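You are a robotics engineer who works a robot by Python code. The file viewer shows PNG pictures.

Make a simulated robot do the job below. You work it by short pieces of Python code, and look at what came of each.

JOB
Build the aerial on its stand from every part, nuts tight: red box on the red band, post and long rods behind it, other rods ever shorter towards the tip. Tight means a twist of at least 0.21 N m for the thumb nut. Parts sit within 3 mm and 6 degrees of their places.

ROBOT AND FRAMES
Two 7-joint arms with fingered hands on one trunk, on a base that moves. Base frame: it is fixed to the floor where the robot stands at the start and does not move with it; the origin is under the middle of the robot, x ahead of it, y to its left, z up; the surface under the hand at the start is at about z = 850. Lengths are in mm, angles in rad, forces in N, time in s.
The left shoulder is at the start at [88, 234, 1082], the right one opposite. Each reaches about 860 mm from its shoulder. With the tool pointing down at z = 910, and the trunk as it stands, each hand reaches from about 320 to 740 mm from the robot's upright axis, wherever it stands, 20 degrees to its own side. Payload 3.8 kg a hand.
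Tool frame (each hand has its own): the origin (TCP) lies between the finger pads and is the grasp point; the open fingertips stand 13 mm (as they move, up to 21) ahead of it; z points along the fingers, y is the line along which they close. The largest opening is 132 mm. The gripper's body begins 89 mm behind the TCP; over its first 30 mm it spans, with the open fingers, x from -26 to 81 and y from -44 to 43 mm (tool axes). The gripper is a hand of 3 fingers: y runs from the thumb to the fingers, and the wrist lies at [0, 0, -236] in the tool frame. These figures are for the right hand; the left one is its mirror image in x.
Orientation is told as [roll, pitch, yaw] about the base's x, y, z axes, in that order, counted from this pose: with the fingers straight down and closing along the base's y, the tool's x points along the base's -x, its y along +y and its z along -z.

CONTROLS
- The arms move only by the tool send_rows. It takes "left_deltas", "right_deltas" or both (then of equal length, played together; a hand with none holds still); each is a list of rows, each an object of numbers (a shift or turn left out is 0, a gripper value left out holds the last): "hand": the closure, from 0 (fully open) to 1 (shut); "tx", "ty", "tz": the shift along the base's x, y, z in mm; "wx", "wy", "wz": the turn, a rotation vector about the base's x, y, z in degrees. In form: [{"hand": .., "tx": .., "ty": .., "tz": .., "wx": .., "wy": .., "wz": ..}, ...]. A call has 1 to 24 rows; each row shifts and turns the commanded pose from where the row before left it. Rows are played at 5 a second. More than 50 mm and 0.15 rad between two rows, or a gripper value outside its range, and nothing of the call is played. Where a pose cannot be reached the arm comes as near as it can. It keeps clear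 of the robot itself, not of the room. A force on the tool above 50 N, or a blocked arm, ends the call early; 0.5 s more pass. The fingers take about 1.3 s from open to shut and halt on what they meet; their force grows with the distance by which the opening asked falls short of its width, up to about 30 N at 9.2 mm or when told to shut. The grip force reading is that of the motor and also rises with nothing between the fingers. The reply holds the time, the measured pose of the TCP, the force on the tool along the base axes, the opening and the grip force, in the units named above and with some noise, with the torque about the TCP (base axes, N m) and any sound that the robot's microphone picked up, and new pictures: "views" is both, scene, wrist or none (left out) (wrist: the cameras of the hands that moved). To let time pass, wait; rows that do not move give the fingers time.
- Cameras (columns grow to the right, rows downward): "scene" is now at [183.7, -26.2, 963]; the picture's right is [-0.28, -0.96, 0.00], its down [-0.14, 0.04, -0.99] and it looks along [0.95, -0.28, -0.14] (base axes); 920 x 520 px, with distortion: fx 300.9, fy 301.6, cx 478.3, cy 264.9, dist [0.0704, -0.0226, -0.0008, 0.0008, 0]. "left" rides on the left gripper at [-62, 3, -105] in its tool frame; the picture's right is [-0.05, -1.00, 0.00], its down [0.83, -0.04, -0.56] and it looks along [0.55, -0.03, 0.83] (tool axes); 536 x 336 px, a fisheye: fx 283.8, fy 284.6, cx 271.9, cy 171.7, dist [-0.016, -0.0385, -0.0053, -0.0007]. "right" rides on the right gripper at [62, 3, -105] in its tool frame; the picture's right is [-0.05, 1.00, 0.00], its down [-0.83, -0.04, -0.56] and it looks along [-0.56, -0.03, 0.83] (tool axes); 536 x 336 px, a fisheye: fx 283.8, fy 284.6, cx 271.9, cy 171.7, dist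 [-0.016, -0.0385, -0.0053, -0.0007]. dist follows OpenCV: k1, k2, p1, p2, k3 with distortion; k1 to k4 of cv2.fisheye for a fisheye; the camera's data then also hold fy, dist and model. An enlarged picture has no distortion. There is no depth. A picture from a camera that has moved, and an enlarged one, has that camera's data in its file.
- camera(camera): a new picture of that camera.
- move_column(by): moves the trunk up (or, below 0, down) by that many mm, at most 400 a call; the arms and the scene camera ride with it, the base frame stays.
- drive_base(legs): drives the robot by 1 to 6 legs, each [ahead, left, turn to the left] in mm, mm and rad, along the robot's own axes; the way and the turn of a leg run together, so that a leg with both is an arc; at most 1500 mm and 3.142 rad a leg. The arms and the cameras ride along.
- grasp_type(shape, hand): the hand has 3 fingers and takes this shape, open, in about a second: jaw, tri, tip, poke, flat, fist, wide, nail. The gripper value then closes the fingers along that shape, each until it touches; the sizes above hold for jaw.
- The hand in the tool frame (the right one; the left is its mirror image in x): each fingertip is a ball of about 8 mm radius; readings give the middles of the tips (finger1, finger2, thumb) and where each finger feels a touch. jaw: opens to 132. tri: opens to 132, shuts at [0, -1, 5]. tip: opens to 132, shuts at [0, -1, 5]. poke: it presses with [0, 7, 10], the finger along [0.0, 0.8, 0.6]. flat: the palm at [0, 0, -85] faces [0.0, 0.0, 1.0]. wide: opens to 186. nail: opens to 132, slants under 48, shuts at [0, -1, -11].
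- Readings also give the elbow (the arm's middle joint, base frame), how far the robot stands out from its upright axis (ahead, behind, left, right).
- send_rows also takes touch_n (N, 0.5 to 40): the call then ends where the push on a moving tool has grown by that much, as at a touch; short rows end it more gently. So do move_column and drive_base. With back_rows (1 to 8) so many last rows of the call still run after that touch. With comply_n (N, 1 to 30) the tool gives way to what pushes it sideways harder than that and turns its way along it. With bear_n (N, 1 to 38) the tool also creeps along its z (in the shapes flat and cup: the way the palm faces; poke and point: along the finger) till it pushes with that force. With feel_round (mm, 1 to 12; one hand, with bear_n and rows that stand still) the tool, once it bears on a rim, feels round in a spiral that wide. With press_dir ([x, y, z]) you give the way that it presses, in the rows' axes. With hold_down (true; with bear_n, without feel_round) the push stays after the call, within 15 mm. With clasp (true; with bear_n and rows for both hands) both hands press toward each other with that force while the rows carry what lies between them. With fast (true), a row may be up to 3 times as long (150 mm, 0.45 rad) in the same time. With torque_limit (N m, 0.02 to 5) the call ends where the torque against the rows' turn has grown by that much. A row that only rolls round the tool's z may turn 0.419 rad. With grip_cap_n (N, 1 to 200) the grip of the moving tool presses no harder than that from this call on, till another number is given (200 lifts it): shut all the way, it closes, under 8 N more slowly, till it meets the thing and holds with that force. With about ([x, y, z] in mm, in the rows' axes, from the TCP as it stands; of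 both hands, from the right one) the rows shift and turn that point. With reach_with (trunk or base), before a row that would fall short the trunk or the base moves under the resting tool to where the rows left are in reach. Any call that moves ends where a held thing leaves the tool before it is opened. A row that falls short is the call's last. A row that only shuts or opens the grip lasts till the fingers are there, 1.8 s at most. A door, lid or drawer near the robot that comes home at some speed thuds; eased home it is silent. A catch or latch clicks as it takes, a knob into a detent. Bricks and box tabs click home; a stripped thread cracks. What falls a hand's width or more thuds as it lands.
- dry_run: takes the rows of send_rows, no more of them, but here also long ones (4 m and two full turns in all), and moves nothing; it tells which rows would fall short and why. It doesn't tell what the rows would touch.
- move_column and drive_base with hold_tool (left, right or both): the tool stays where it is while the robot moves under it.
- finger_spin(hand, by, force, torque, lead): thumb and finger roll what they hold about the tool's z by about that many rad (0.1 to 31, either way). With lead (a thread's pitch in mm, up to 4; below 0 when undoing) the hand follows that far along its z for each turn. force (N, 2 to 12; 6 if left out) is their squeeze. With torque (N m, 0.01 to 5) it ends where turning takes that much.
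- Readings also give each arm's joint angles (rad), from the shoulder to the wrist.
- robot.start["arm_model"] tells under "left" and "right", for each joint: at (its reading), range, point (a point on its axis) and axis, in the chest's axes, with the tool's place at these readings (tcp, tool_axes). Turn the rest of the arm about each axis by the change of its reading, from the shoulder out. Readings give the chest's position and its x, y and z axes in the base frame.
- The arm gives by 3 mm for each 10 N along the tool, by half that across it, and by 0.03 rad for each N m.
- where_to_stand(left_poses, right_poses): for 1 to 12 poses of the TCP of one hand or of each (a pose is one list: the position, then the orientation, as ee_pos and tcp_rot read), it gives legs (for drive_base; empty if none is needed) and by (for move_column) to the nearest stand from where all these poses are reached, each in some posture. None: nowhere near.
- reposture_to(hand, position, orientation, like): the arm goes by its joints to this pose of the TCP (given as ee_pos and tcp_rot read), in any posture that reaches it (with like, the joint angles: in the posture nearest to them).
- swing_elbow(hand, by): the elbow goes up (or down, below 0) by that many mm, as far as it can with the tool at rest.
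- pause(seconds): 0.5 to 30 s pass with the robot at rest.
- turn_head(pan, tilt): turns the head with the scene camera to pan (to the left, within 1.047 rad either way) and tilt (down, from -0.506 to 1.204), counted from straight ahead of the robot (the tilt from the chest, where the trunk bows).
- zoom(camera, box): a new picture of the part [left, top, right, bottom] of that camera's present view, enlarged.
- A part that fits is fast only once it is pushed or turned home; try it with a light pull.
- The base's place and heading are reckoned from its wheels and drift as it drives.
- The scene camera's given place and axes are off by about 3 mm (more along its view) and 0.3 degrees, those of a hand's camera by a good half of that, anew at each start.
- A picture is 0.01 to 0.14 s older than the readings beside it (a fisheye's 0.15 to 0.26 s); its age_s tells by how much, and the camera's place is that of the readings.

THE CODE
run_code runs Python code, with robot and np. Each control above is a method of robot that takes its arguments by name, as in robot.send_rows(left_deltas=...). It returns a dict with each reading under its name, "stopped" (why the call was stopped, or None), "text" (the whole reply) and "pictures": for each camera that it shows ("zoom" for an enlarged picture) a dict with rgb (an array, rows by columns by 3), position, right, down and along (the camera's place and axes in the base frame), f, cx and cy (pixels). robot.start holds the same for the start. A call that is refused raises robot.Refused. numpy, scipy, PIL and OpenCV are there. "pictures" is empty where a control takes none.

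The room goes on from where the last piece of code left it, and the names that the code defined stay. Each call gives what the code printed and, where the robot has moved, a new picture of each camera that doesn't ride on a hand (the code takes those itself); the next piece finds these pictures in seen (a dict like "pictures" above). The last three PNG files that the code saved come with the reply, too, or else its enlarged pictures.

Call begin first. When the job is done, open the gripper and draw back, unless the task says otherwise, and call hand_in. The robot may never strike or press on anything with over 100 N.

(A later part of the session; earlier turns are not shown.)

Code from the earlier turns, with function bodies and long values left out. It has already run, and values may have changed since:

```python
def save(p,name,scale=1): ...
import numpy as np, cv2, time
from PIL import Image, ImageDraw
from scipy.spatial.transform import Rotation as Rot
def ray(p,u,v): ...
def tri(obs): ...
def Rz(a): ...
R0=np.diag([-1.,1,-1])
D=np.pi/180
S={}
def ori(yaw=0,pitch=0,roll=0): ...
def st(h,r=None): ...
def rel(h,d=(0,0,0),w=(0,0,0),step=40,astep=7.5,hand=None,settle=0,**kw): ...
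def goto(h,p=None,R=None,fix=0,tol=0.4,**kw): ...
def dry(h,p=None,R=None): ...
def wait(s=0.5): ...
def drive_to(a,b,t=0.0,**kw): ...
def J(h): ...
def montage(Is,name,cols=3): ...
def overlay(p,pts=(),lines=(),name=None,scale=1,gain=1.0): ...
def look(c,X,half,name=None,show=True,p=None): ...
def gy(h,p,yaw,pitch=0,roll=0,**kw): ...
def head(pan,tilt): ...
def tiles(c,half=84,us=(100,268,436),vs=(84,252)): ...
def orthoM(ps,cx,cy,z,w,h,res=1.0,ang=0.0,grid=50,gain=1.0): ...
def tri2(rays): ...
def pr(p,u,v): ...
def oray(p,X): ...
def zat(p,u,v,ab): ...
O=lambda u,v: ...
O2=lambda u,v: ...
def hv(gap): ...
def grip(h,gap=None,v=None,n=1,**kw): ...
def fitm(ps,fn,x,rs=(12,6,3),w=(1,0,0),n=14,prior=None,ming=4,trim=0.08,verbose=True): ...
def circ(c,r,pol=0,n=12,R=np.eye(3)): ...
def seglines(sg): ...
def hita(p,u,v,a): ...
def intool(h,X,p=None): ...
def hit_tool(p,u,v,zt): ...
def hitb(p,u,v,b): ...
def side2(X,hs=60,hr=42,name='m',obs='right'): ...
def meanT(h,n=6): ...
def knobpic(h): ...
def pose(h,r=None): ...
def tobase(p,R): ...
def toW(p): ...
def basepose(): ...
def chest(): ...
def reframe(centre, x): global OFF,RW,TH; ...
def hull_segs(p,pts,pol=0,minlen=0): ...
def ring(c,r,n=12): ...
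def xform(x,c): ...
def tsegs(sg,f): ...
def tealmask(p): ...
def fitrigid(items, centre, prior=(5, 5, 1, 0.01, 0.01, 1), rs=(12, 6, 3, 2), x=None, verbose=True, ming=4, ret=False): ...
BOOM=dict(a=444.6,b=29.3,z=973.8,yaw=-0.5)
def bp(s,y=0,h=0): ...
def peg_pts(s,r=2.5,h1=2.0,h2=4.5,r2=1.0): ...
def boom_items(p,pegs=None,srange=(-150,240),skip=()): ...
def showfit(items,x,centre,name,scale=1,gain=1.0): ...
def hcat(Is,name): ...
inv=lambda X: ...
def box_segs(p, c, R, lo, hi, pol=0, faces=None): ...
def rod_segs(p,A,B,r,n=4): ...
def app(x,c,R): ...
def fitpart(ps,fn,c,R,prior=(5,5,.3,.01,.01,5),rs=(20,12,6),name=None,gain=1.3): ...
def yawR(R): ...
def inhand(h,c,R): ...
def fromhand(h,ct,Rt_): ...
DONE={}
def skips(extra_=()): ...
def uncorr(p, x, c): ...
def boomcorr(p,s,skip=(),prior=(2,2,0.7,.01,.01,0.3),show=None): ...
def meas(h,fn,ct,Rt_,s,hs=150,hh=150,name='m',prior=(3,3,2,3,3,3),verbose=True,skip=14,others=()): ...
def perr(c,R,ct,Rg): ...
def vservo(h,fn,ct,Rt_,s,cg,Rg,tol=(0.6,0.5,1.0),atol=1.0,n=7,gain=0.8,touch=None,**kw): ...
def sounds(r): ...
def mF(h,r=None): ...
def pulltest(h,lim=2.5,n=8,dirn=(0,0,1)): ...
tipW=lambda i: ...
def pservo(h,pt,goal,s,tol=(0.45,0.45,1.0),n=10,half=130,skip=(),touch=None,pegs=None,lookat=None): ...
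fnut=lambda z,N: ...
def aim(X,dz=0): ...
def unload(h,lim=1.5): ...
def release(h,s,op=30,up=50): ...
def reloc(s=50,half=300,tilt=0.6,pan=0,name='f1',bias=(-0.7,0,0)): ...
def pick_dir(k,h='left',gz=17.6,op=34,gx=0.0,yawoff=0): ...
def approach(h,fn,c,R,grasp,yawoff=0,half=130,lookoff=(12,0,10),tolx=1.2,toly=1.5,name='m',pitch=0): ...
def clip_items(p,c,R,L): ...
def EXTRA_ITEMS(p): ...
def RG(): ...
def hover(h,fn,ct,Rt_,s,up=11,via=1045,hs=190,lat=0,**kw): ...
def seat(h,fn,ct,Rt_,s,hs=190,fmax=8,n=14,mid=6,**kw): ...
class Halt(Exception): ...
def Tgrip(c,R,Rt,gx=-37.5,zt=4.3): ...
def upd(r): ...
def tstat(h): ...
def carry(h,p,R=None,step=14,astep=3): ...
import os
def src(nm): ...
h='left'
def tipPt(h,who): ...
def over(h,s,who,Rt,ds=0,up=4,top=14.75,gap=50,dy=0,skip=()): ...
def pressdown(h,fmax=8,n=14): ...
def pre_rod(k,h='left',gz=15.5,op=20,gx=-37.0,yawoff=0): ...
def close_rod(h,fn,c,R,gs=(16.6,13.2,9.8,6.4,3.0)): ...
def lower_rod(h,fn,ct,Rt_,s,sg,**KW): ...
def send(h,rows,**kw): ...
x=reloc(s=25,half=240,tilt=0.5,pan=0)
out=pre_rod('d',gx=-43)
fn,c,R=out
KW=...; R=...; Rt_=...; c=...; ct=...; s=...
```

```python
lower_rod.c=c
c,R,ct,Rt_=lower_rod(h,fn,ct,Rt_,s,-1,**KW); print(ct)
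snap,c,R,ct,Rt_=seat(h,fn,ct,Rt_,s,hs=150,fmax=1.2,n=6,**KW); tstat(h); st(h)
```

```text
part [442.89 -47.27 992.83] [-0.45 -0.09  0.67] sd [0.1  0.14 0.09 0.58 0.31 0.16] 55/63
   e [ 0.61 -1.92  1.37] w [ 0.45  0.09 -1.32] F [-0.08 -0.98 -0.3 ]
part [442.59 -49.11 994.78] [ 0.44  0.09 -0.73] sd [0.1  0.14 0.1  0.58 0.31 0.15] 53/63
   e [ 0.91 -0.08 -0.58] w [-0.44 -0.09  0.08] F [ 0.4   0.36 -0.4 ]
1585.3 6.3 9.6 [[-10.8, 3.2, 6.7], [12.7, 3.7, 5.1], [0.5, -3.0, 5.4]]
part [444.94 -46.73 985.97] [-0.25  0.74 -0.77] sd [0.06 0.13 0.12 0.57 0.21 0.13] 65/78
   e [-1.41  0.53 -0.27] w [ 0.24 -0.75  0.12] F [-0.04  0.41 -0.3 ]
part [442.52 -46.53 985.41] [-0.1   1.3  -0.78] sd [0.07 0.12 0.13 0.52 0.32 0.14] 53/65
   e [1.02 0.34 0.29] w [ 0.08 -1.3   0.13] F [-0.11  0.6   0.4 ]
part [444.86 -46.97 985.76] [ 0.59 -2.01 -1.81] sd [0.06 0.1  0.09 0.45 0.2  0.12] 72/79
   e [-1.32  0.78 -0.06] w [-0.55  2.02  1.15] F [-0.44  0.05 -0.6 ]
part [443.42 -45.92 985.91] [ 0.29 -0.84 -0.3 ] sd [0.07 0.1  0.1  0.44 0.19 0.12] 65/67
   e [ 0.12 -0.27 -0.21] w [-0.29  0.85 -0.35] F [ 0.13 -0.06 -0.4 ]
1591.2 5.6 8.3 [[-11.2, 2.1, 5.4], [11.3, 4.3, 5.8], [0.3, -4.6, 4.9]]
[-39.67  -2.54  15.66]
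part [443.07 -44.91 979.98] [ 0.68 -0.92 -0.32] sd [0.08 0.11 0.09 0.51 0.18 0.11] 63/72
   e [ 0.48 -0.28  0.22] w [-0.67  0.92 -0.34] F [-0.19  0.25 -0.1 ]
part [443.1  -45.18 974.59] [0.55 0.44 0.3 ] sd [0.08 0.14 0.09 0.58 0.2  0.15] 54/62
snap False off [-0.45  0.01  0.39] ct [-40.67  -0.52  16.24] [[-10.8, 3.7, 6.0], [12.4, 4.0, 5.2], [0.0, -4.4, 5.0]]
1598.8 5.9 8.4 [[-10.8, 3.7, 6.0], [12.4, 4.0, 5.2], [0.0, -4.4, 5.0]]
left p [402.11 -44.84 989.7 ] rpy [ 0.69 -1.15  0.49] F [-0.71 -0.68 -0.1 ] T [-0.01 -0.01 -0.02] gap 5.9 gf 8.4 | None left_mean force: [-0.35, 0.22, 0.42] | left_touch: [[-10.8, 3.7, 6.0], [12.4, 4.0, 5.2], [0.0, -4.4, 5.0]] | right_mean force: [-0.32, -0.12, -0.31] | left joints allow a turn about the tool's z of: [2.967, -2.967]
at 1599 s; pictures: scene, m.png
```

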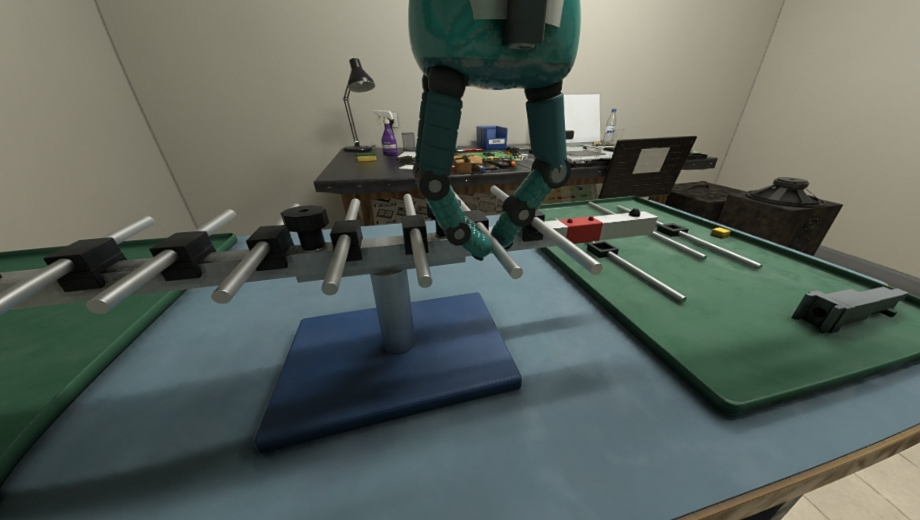

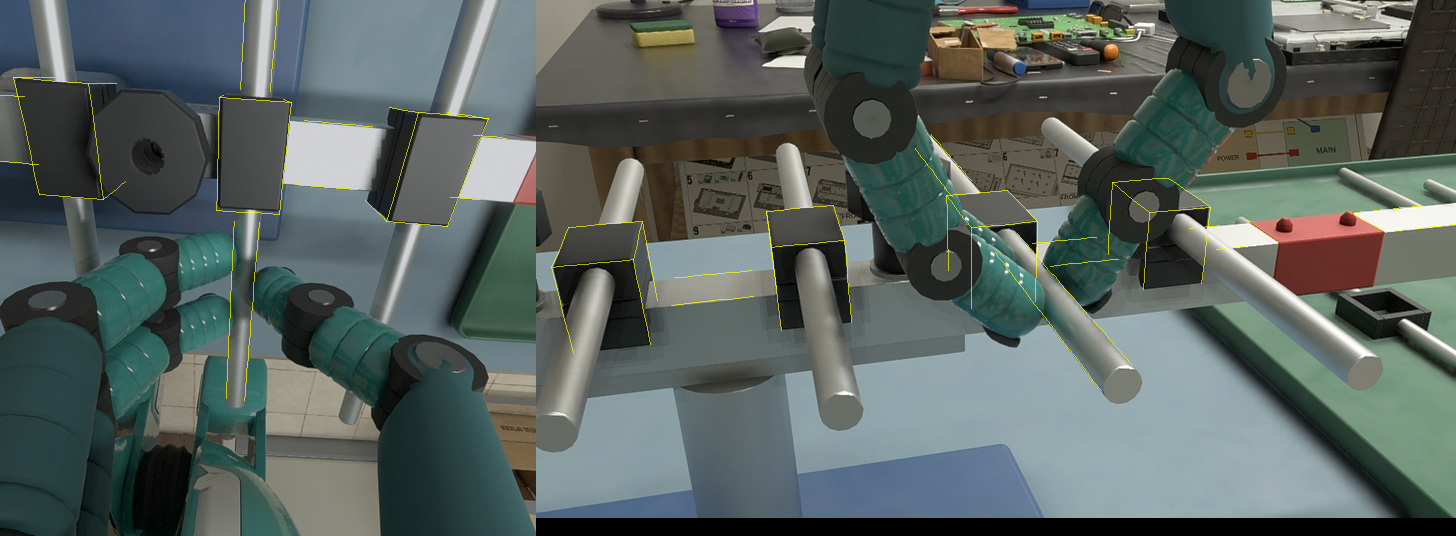

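```python
grip(h,9,n=2); grip(h,16,n=2); rel(h,(0,0,40),step=6); wait(0.5)
p1=look(h,bp(s,0,10),150); p2=look('scene',bp(s,0,10),120)
c,R=fitpart([p1,p2],fn,bp(s),RG(),prior=(2,2,2,2,2,2),rs=(10,6)); print(c-bp(s))
hcat([overlay(q,lines=[l for it in fn(q,c,R) for l in seglines(it[1])]) for q in (p1,p2)],'v')
if np.linalg.norm(c-bp(s))<2.5:
    pt=over(h,s,'thumb',ori(BOOM['yaw'],0,8),ds=-2.0,gap=50); st(h); print(pt)
    p2=look('scene',bp(s,0,10),120); save(p2,'w.png')
    if pt is not None:
        snap=pressdown(h,8,14); print(snap)
        if snap:
            DONE[s]=True; rel(h,(0,0,8),step=4); rel(h,(0,0,50),step=15)
```

```text
part [442.43 -45.54 973.7 ] [-0.43  0.25 -0.78] sd [0.1  0.07 0.08 0.31 0.15 0.1 ] 87/110
[-1.12 -0.34 -0.5 ]
   e [-2.35  3.09  0.16] x [-1.01  0.2   0.71] [0.12 0.11 0.17] 80 86 F [-0.39  0.81  0.2 ]
   e [ 0.15 -1.11  0.03] x [-1.14 -1.11  0.08] [0.1  0.1  0.14] 88 94 F [-0.28 -0.42  0.4 ]
   e [ 0.27 -1.03  0.  ] x [-1.11 -1.06  0.05] [0.11 0.1  0.14] 89 95 F [ 0.85  0.3  -0.6 ]
   e [ 0.22 -1.08  0.01] x [-1.15 -1.11  0.06] [0.11 0.1  0.14] 90 94 F [-0.13  0.06 -0.4 ]
left p [ 442.4   -13.91 1010.2 ] rpy [ 7.96 -0.23 -0.65] F [-0.13  0.06 -0.4 ] T [ 0.04 -0.01  0.01] gap 50.4 gf 0.1 | None left_mean force: [0.45, -0.26, 0.02] | right_mean force: [0.43, -0.1, 0.2]
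[ -0.1 -34.2   4. ]
3 F [-0.61 -0.22  1.68] ['heard: snap'] [None, None, [1.8, -38.0, 14.4]]
True
at 1620 s; pictures: scene, v.png, m.png, w.png
```

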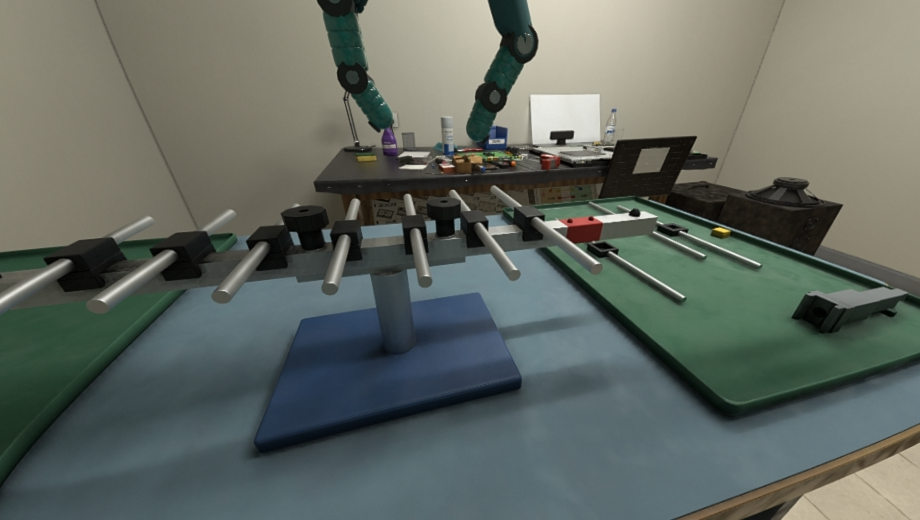

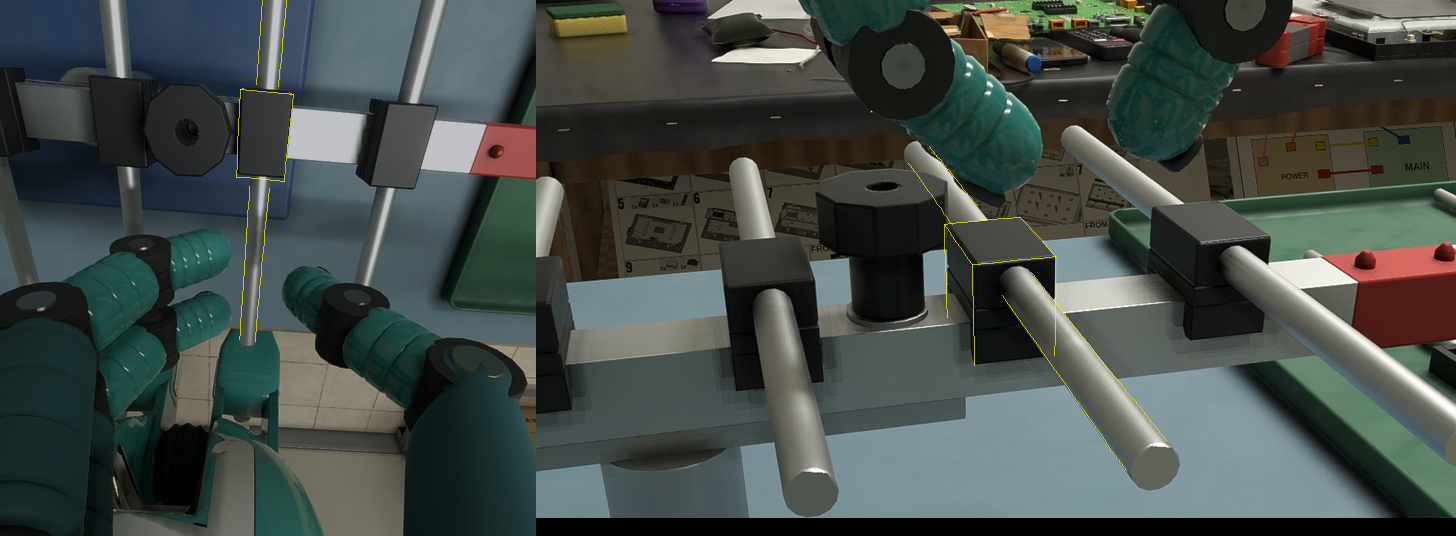

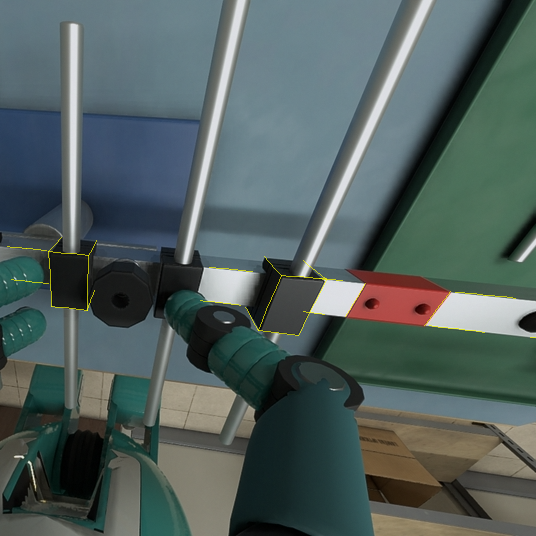

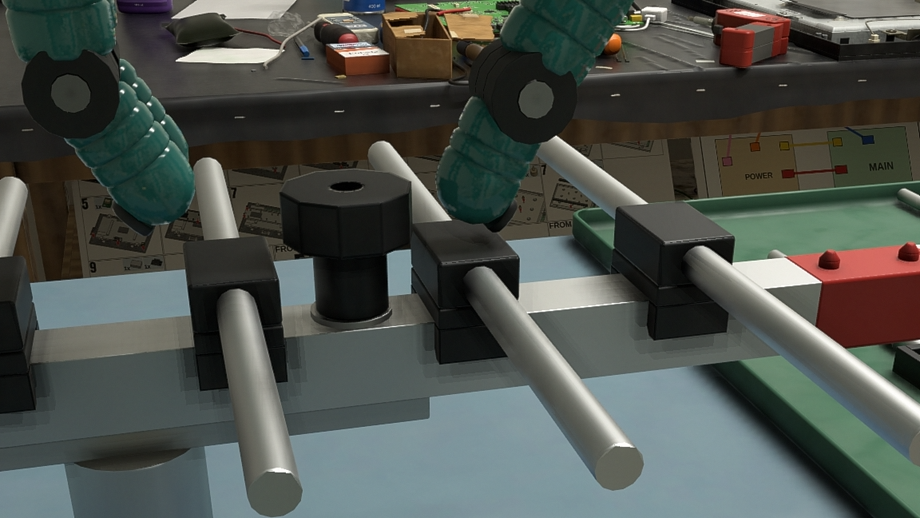

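```python
goto(h,[400,250,1075],ori(0)); 
drive_to(80,150,0)
x=reloc(s=100,half=280,tilt=0.55,pan=0); print(x); reframe(bp(100),[x[0]+0.7,x[1],0,0,0,x[5]])
grip(h,60)
BX=np.array([448,596,873.]); PB=[]
for P_,yw in(([420,596,970],0),([448,545,950],90),([480,596,970],-0)):
    gy(h,P_,yw); wait(0.7); PB.append(look(h,BX,70))
aim(BX); PB.append(look('scene',BX,55))
montage([overlay(p) for p in PB[:3]],'v'); save(PB[3],'w.png')
```

```text
base [ 82.55 146.18   0.  ] None 
fit [-0.67  0.52 -0.89  0.   -0.    0.08] sd [0.13 0.05 0.07 0.01 0.01 0.05] med 0.31 in 160/171
[-0.67  0.52 -0.89  0.   -0.    0.08]
at 1638 s; pictures: scene, f1.png, v.png, w.png
```

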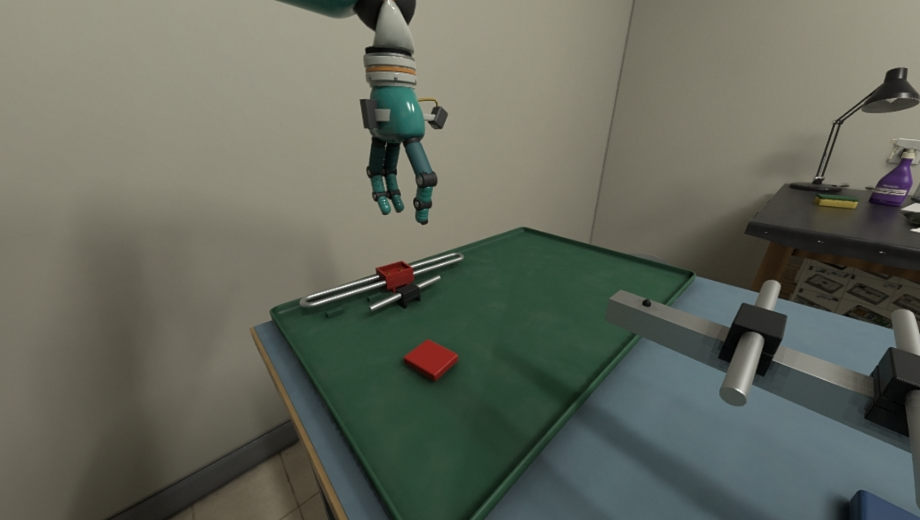

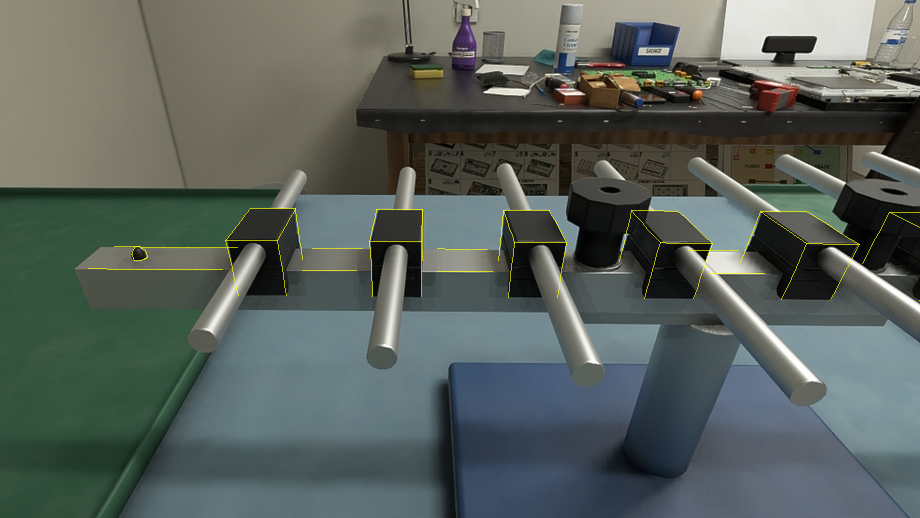

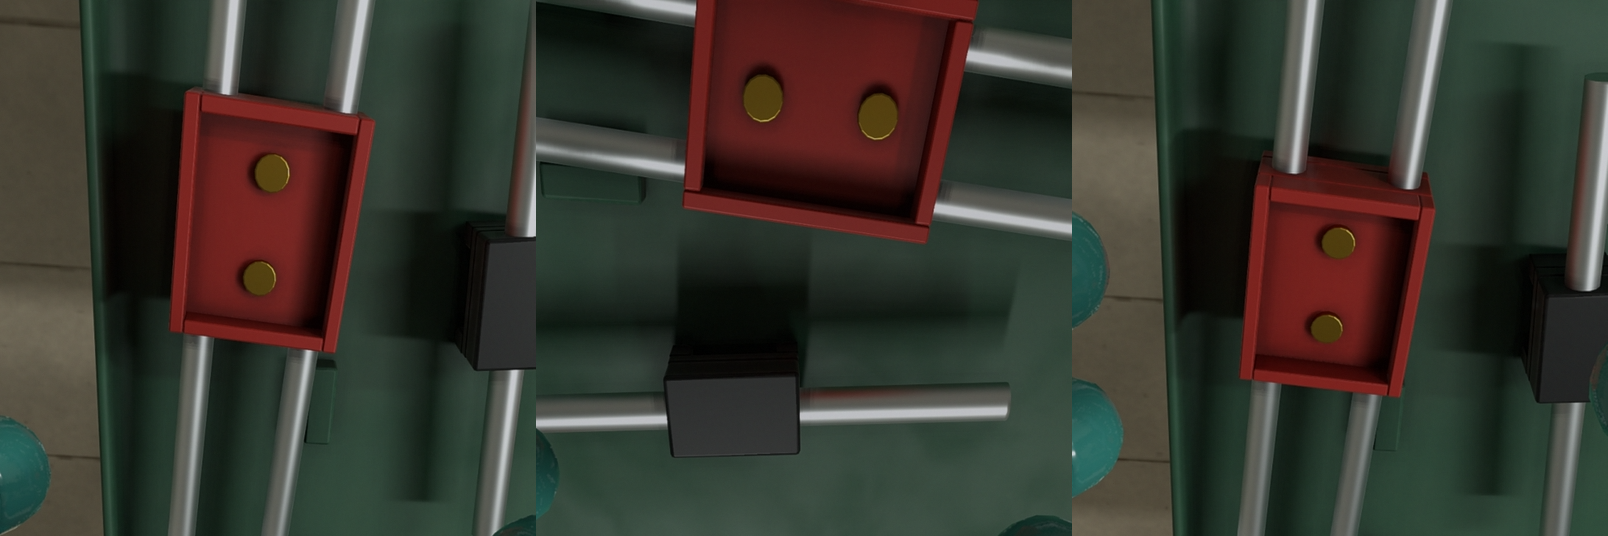

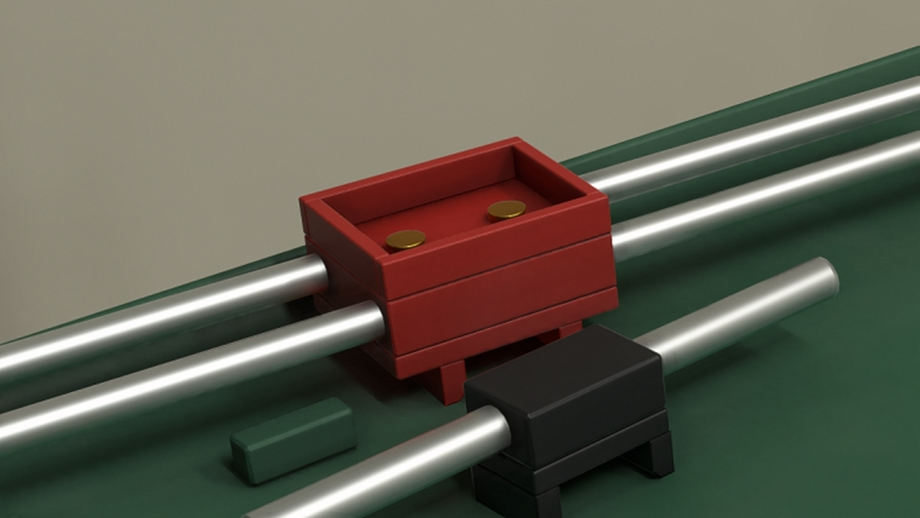

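```python
C=[]
for o in ([(0,186,90),(3,520,137)],[(0,375,119),(2,363,208),(3,610,195),(1,928-536,243)],[(0,335,352),(2,328,396),(3,381,264),(1,683-536,207)],[(0,170,331),(2,168,378),(3,299,197)]):
    X,res=tri([(PB[i],u,v) for i,u,v in o]); C.append(X); print(X,res)
C=np.array(C); cB=C.mean(0); e1=(C[0]+C[1]-C[2]-C[3])/2; e2=(C[0]+C[3]-C[1]-C[2])/2; print(cB,np.linalg.norm(e1),np.linalg.norm(e2),np.degrees(np.arctan2(e1[1],e1[0])))
Rb=Rz(np.arctan2(e1[1],e1[0]))
def onface(p,u,v,c,R,ax,val):
    o=R.T@(p['position']-c); d=R.T@ray(p,u,v); return o+d*(val-o[ax])/d[ax]
hy=np.linalg.norm(e2)/2; hx=np.linalg.norm(e1)/2
for nm,uv in dict(bl=(398,379),br=(619,308),seam1=(389,302),seam2=(396,357),chk1=(445,405),chk2=(465,398),chk1t=(441,366),chk3=(582,320),chk4=(559,328)).items(): print(nm,onface(PB[3],*uv,cB,Rb,1,-hy))
for nm,uv in dict(rodL=(318,273),rodR=(375,319)).items(): print(nm,onface(PB[3],*uv,cB,Rb,0,-hx))
for nm,uv in dict(in1=(202,111),in2=(358,134),in3=(323,337),in4=(185,320)).items(): print(nm,onface(PB[0],*uv,cB,Rb,2,0))
for o in ([(0,272,173),(2,266,242),(3,507,209),(1,877-536,116)],[(0,259,277),(2,255,327),(3,406,239),(1,763-536,98)]):
    X,res=tri([(PB[i],u,v) for i,u,v in o]); print(Rb.T@(X-cB),res)
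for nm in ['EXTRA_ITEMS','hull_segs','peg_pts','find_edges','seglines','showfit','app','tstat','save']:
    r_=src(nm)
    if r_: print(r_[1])
```

```text
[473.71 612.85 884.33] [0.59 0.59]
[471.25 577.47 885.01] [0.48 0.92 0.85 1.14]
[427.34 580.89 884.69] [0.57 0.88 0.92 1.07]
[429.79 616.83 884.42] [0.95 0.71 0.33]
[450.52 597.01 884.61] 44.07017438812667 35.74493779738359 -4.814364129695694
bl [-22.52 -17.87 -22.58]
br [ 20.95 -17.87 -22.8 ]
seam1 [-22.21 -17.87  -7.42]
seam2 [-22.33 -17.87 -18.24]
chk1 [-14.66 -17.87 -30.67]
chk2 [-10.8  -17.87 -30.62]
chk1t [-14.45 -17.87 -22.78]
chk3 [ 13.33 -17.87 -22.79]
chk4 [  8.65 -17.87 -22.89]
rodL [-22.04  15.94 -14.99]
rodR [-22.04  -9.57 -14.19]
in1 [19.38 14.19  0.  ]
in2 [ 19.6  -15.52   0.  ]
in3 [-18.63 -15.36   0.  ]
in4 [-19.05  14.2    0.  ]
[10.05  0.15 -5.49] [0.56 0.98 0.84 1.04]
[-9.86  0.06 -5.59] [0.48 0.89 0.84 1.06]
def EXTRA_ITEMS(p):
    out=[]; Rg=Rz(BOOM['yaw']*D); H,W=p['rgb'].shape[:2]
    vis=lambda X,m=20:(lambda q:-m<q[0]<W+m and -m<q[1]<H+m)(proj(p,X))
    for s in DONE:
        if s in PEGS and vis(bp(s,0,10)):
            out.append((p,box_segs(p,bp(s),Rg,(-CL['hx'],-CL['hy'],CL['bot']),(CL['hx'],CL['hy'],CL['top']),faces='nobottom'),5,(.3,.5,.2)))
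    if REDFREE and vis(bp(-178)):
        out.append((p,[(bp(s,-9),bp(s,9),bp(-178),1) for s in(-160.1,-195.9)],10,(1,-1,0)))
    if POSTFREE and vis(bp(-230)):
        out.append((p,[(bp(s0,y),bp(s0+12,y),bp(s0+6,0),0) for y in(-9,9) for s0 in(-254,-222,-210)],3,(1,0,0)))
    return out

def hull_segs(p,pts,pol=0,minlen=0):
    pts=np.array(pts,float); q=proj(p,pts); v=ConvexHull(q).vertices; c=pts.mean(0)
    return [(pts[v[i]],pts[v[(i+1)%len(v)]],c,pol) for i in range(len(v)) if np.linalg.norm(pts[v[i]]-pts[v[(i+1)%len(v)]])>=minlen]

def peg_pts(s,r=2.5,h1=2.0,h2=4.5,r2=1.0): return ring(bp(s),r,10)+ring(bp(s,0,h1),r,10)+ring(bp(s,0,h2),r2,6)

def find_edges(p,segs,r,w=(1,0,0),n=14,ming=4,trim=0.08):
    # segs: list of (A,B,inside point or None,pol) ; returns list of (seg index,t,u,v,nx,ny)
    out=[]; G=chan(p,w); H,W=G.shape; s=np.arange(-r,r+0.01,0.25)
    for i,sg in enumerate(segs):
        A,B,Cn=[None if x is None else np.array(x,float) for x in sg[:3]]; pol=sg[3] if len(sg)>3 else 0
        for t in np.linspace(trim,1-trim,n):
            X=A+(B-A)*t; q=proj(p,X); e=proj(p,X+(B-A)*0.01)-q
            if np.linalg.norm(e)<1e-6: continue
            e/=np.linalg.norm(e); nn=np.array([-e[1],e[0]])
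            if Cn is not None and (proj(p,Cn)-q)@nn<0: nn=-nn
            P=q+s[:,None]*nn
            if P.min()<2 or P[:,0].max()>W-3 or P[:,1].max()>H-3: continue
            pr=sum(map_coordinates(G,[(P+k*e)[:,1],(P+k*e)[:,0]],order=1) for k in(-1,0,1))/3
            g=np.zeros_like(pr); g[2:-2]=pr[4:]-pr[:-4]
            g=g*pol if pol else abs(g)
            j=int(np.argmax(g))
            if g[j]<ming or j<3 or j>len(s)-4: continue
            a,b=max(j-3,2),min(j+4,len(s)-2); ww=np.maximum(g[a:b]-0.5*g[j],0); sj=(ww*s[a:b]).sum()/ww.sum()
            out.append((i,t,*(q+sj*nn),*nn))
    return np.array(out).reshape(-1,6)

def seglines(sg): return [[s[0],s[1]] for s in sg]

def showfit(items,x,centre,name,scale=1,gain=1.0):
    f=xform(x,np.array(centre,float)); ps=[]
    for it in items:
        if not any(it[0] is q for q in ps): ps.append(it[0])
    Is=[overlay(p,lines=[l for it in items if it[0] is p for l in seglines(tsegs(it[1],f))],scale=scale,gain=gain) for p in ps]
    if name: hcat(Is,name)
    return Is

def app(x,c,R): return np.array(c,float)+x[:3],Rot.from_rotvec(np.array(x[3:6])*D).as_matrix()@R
at 1638 s; pictures: none, as the robot has not moved
```

```python
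code='''
def red_items(p,c,R,rods=True):
    c=np.array(c,float); sg=box_segs(p,c,R,(-22,-18,0),(22,18,23),pol=0)
    o=R.T@(p['position']-c); out=[]
    sil=[(a,b,cc,-1) for a,b,cc,_ in box_segs(p,c,R,(-22,-18,0),(22,18,23),pol=1) if _]
    out.append((p,sil,10,(1.5,-1.5,0)))
    inn=[c+R@np.array(q) for q in ((-19,-15,23),(19,-15,23),(19,15,23),(-19,15,23))]
    out.append((p,[(inn[i],inn[(i+1)%4],c+R@[0,0,23],0) for i in range(4)],8,(1,0,0)))
    if o[2]>1.3*np.hypot(o[0],o[1]):
        out.append((p,[q for sx in(-10,10) for q in circ(c+R@[sx,0,17.4],3.5,pol=-1,n=8,R=R)],1,(0,2,0)))
    if rods:
        rs=[]
        for s in(1,-1):
            x0=24 if s*o[0]>-22 else 24+(abs(o[0])-22)*15/max(o[2]-23,10)+2
            for y in(-RY,RY):
                if x0<90: rs+=rod_segs(p,c+R@[s*x0,y,RZ],c+R@[s*100,y,RZ],3.8)
        out.append((p,[(a,b,cc,0) for a,b,cc,_ in rs],2,(.3,.4,.3)))
    return out
RY=12.0; RZ=10.0
'''
open('/workdir/lib35.py','w').write(code); exec(code)
fnB=lambda p,c,R:red_items(p,c,R,False)
cB_,RB_=fitpart(PB,fnB,[450.5,597,861.5],Rz(-4.8*D),prior=(3,3,1,.5,.5,3),rs=(12,6),name=None)
montage([overlay(q,lines=[l for it in red_items(q,cB_,RB_) for l in seglines(it[1])],gain=1.3) for q in PB],'v',cols=2)
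```

```text
part [450.63 596.25 861.98] [-0.38 -0.02 -4.34] sd [0.09 0.08 0.05 0.17 0.2  0.19] 49/59
at 1638 s; pictures: v.png
```

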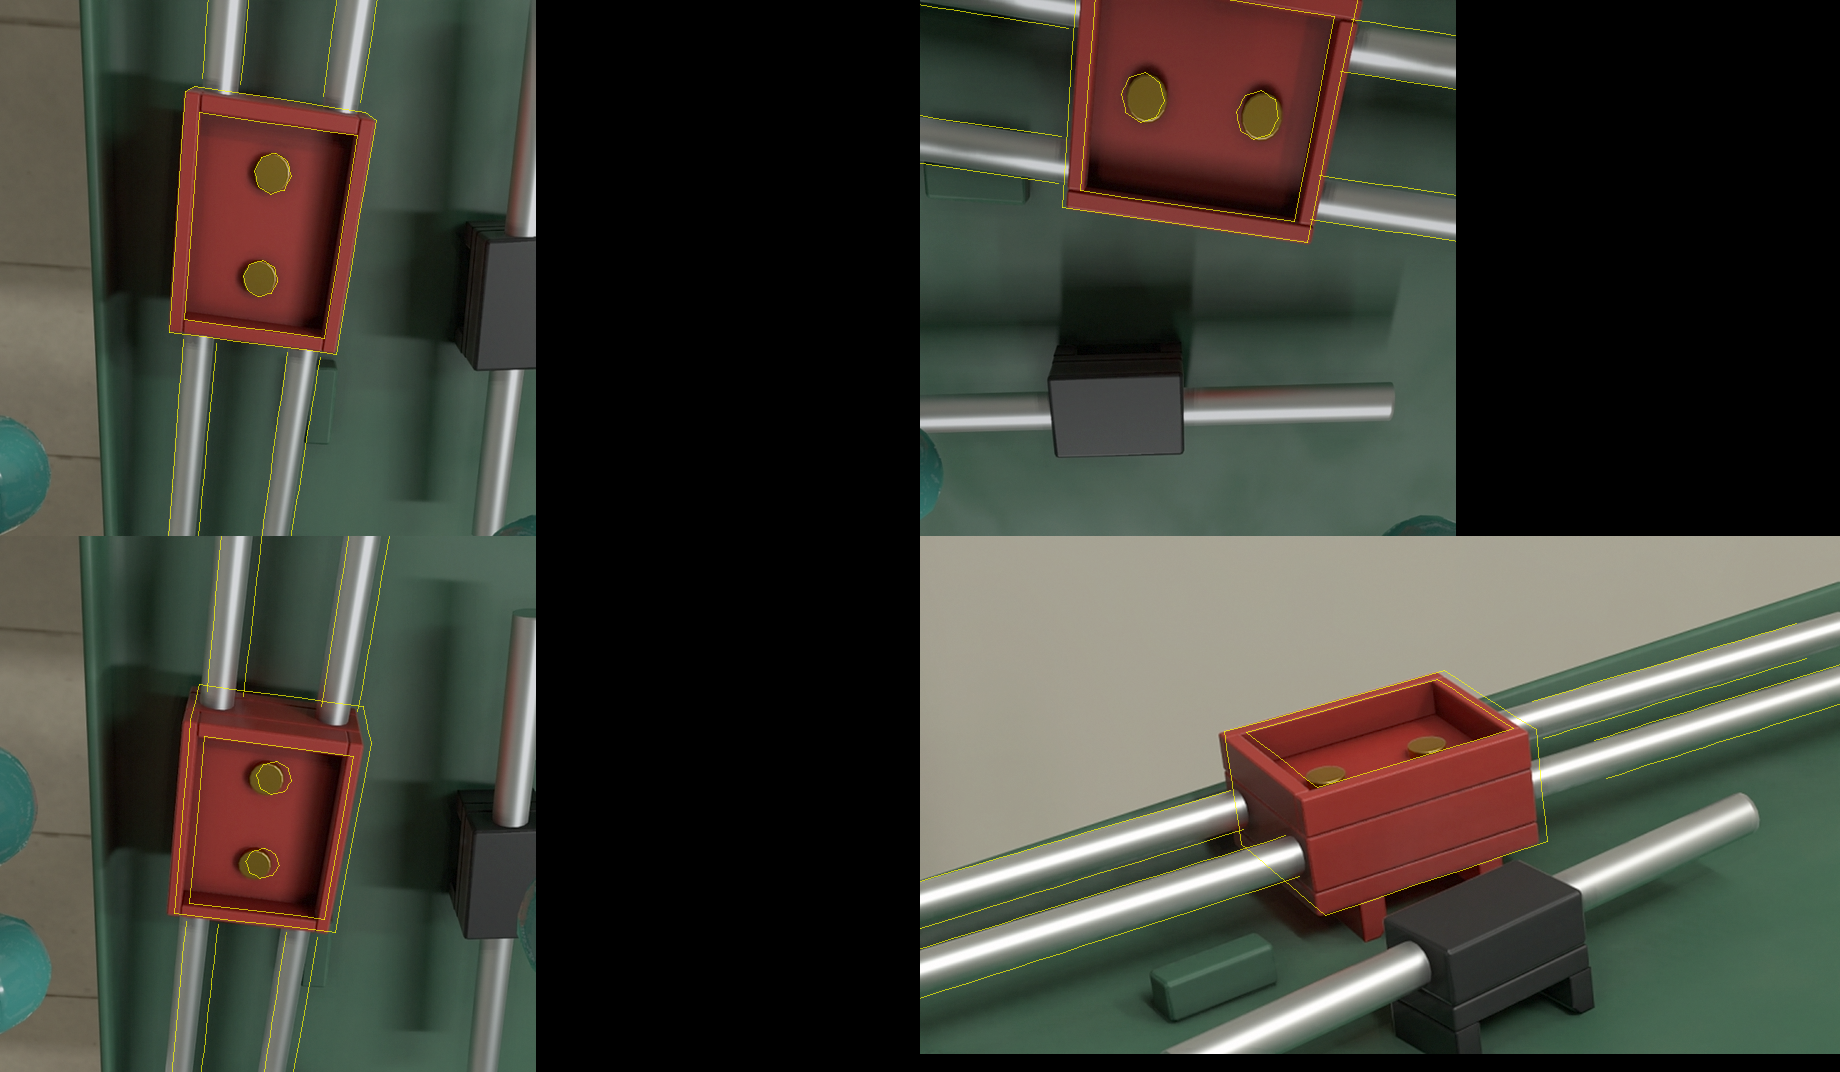

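```python
fn=lambda p,c,R:red_items(p,c,R,True)
c=np.array([450.6,596.3,861.4]); R=Rz(-4.3*D)
grip(h,45,grip_cap_n=200)
gy(h,c+[0,0,90],-4.3); gy(h,c+[0,0,50],-4.3,step=15); wait(0.7)
z=look(h,c+[8,0,15],130); c,R=fitpart([z],fn,c,R,prior=(5,5,.05,.01,.01,5),rs=(20,12,6),name='a0')
out=approach(h,fn,c,R,(0,0,21),name='a1',lookoff=(10,0,15),half=140); st(h)
hcat([Image.open(n+'.png') for n in('a0','a1')],'pick'); [os.remove(n+'.png') for n in('a0','a1')]
save(look('scene',c+[0,0,15],55),'w.png')
```

```text
part [451.12 597.76 861.41] [-0.    0.   -3.86] sd [0.11 0.08 0.05 0.01 0.01 0.07] 41/62
part [450.69 599.1  861.4 ] [ 0.    0.   -4.18] sd [0.1  0.06 0.03 0.01 0.01 0.08] 45/65
 err [-0.85  2.71 -0.9 ] -0.24
part [451.39 597.29 861.4 ] [ 0.    0.   -4.16] sd [0.09 0.07 0.03 0.01 0.01 0.08] 42/59
 err [ 1.19 -1.13  0.4 ] -0.22
left p [450.28 598.5  882.  ] rpy [-0.11  0.11 -3.94] F [-0.39  0.5   0.4 ] T [ 0.03 -0.01  0.03] gap 45.2 gf 0.1 | None left_mean force: [-0.03, -0.09, -0.12] | right_mean force: [0.2, -0.31, -0.07]
at 1646 s; pictures: scene, pick.png, w.png
```

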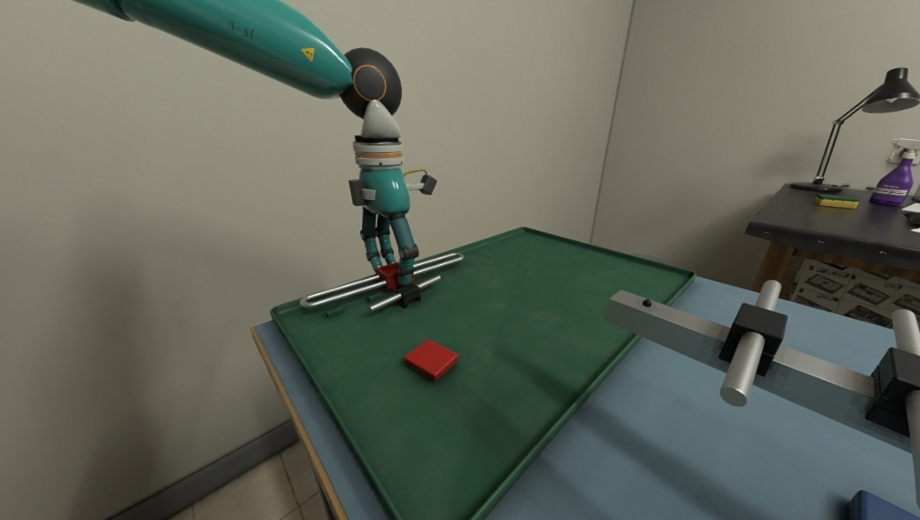

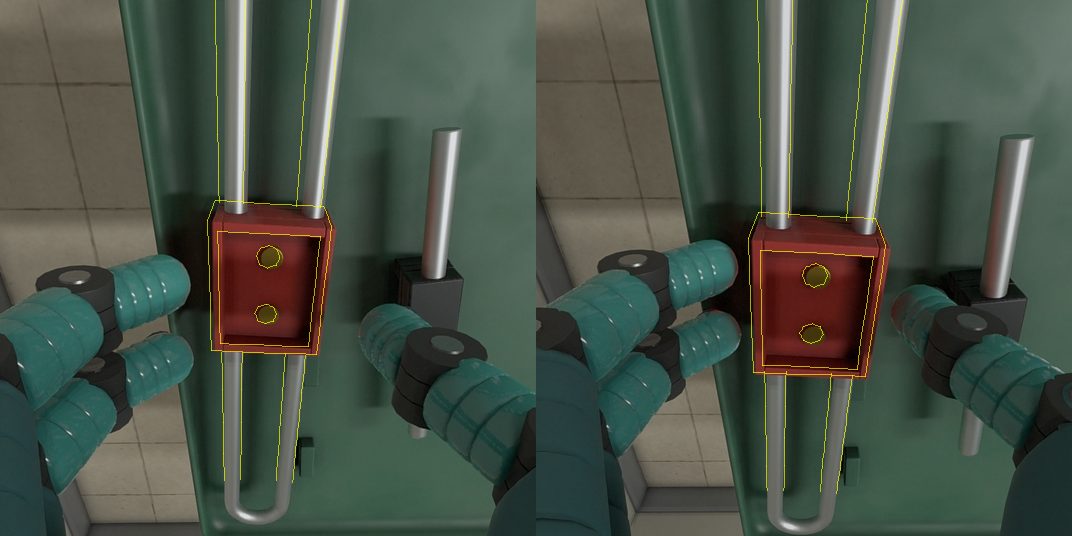

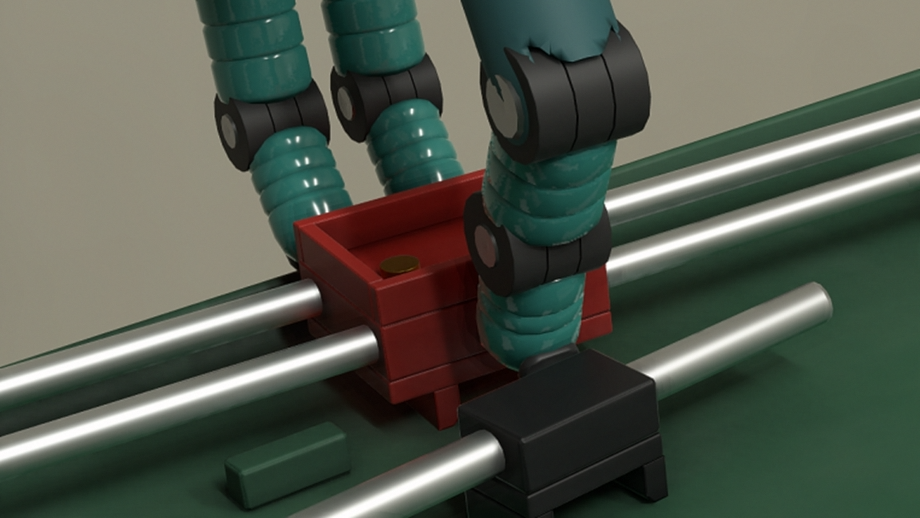

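```python
c,R=out; ct,Rt_=inhand(h,c,R)
for g in (41,37.5,34,30.5,27): grip(h,g,n=2)
tstat(h); rel(h,(0,0,30),step=5); wait(0.7); tstat(h); st(h)
c,R=fromhand(h,ct,Rt_)
z=look(h,c+[5,0,15],90); z2=look('scene',c+[0,0,12],55)
fnB=lambda p,c,R:red_items(p,c,R,False)
c1,R1=fitpart([z],fnB,c,R,prior=(3,3,1,1,1,3),rs=(20,12,6))
hcat([overlay(q,lines=[l for it in red_items(q,c1,R1) for l in seglines(it[1])],gain=1.3) for q in (z,z2)],'v'); hcat([overlay(z,gain=1.3,scale=2)],'w')
```

```text
1650.5 32.1 15.2 [[-10.5, 18.4, 5.2], [11.6, 18.6, 5.2], [-0.3, -17.9, 4.5]]
1652.7 32.1 14.9 [[-11.2, 17.6, 4.9], [12.7, 17.8, 4.6], [-0.2, -17.9, 4.2]]
left p [449.79 597.48 910.3 ] rpy [-0.11  0.11 -3.94] F [ 0.27  1.05 -0.8 ] T [ 0.01  0.01 -0.01] gap 32.1 gf 14.9 | None left_mean force: [-0.17, 0.26, -0.73] | left_touch: [[-11.2, 17.6, 4.9], [12.7, 17.8, 4.6], [-0.2, -17.9, 4.2]] | right_mean force: [0.27, -0.23, -0.12]
part [450.08 596.83 889.25] [-0.2   0.41 -4.58] sd [0.29 0.2  0.26 0.53 0.52 0.21] 24/28
at 1653 s; pictures: scene, v.png, w.png
```

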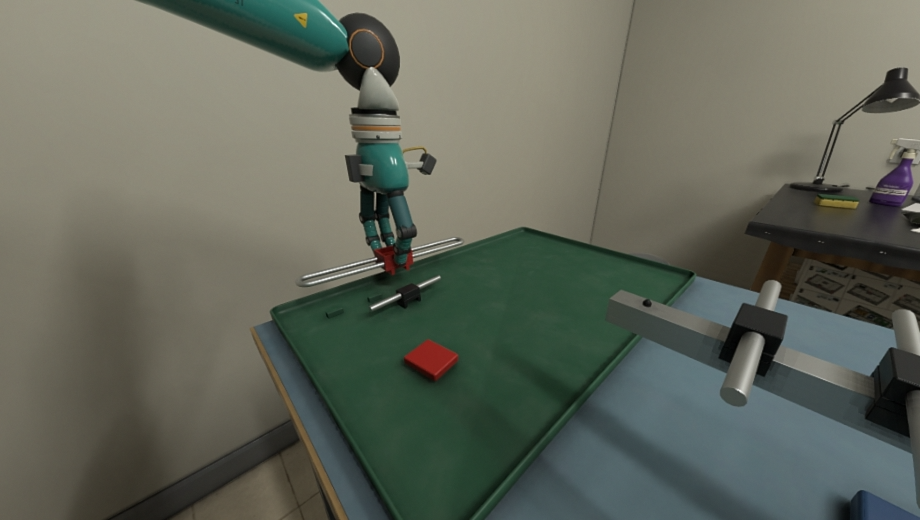

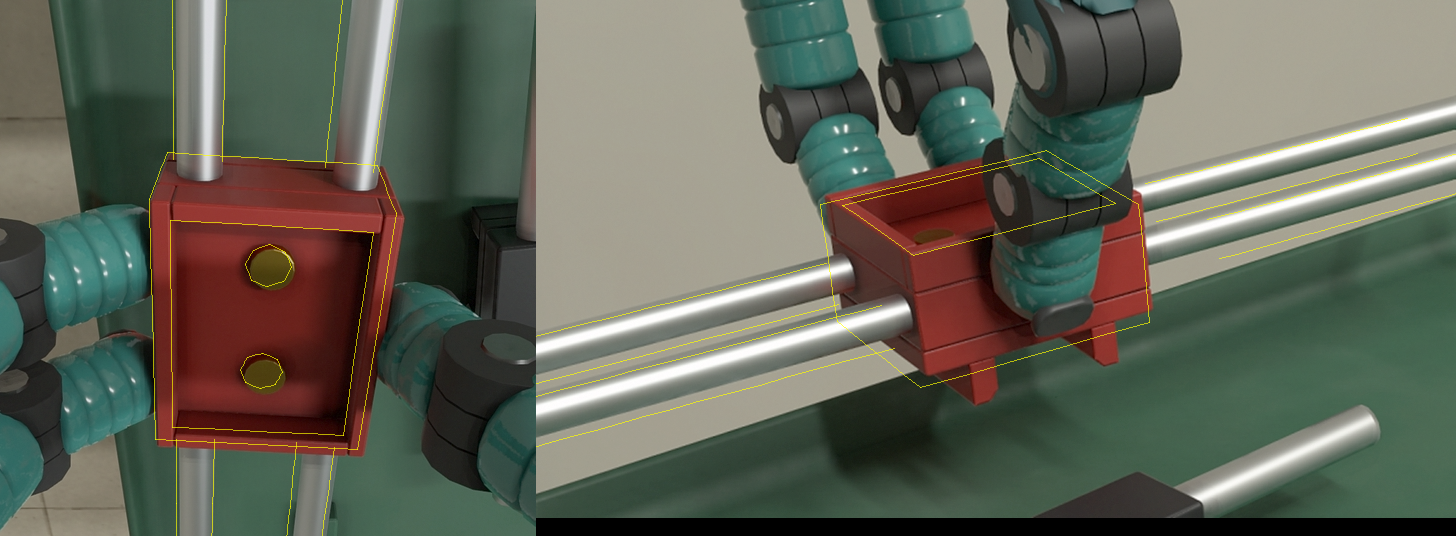

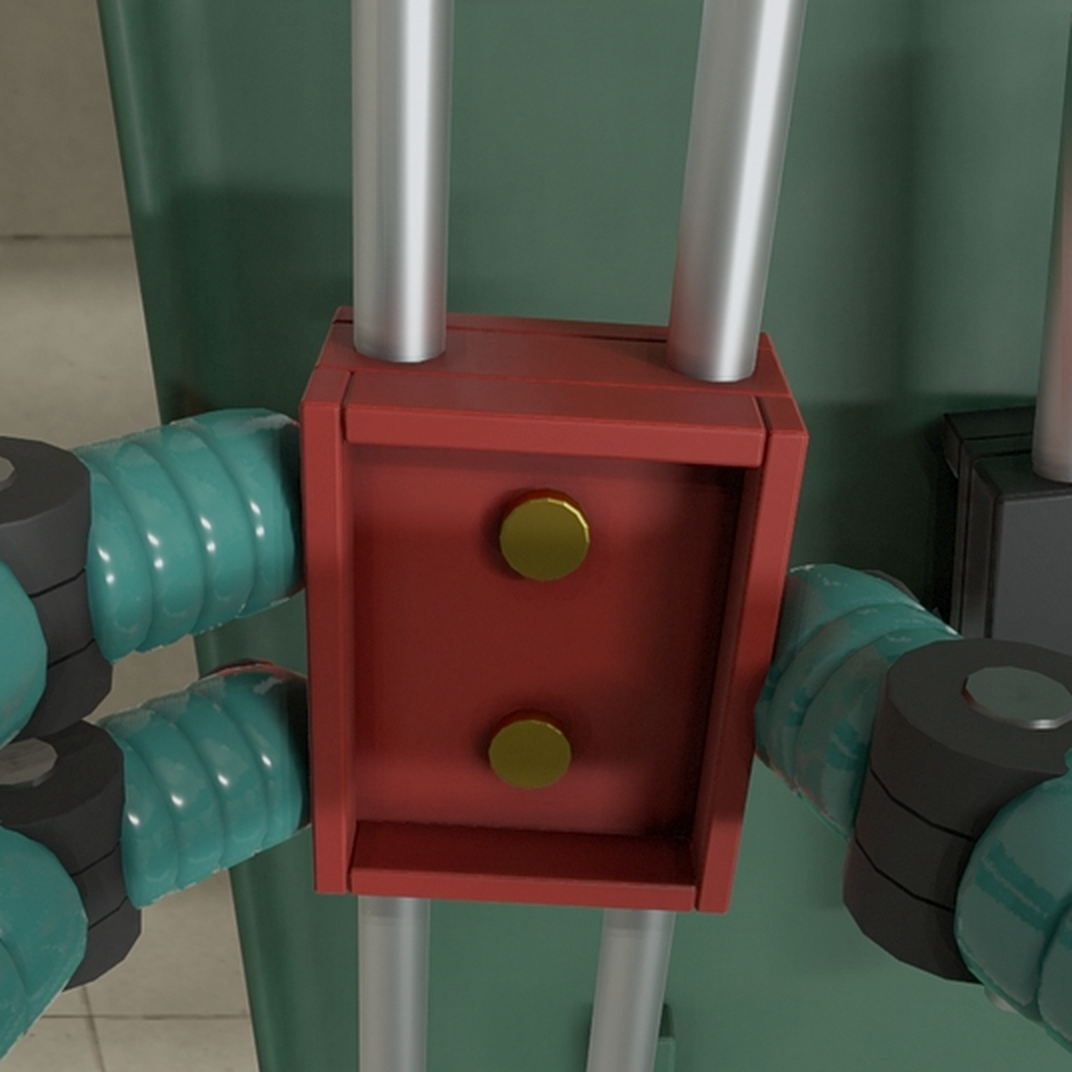

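```python
c2,R2=fitpart([z],fnB,c1+[0,0,2],R1,prior=(3,3,3,1,1,3),rs=(12,8,5))
c3,R3=fitpart([z,z2],fnB,c1+[0,0,2],R1,prior=(3,3,3,1,1,3),rs=(12,8,5))
# manual check of the corners in the hand picture
for nm,(u,v) in dict(fl=(302,402),fr=(809,434),nr=(727,912),nl=(314,891)).items(): print(nm,onface(z,u/2,v/2,c2,R2,2,23))
for nm,(u,v) in dict(r1a=(353,200),r1b=(450,200),r2a=(684,200),r2b=(782,200),r3a=(359,1000),r3b=(428,1000),r4a=(596,1000),r4b=(664,1000)).items(): print(nm,onface(z,u/2,v/2,c2,R2,2,10))
hcat([overlay(q,lines=[l for it in red_items(q,c2,R2) for l in seglines(it[1])],gain=1.3) for q in (z,z2)],'v'); print(inhand(h,c2,R2))
```

```text
part [448.91 597.3  890.19] [ 0.41  3.33 -5.11] sd [0.25 0.18 0.25 0.45 0.34 0.22] 30/34
part [449.14 597.25 890.49] [ 0.25  3.18 -4.94] sd [0.09 0.1  0.06 0.24 0.19 0.19] 41/53
fl [21.63 17.84 23.  ]
fr [ 21.69 -19.3   23.  ]
nr [-21.73 -19.12  23.  ]
nl [-21.66  17.19  23.  ]
r1a [33.44 15.43 10.  ]
r1b [33.94  8.08 10.  ]
r2a [35.15 -9.69 10.  ]
r2b [ 35.66 -17.16  10.  ]
r3a [-44.33  14.19  10.  ]
r3b [-43.92   7.14  10.  ]
r4a [-42.91 -10.06  10.  ]
r4b [-42.5  -17.04  10.  ]
(array([ 0.82, -0.2 , 20.11]), array([[-1.  , -0.02, -0.06],
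       [-0.02,  1.  , -0.01],
       [ 0.06, -0.01, -1.  ]]))
at 1653 s; pictures: v.png
```

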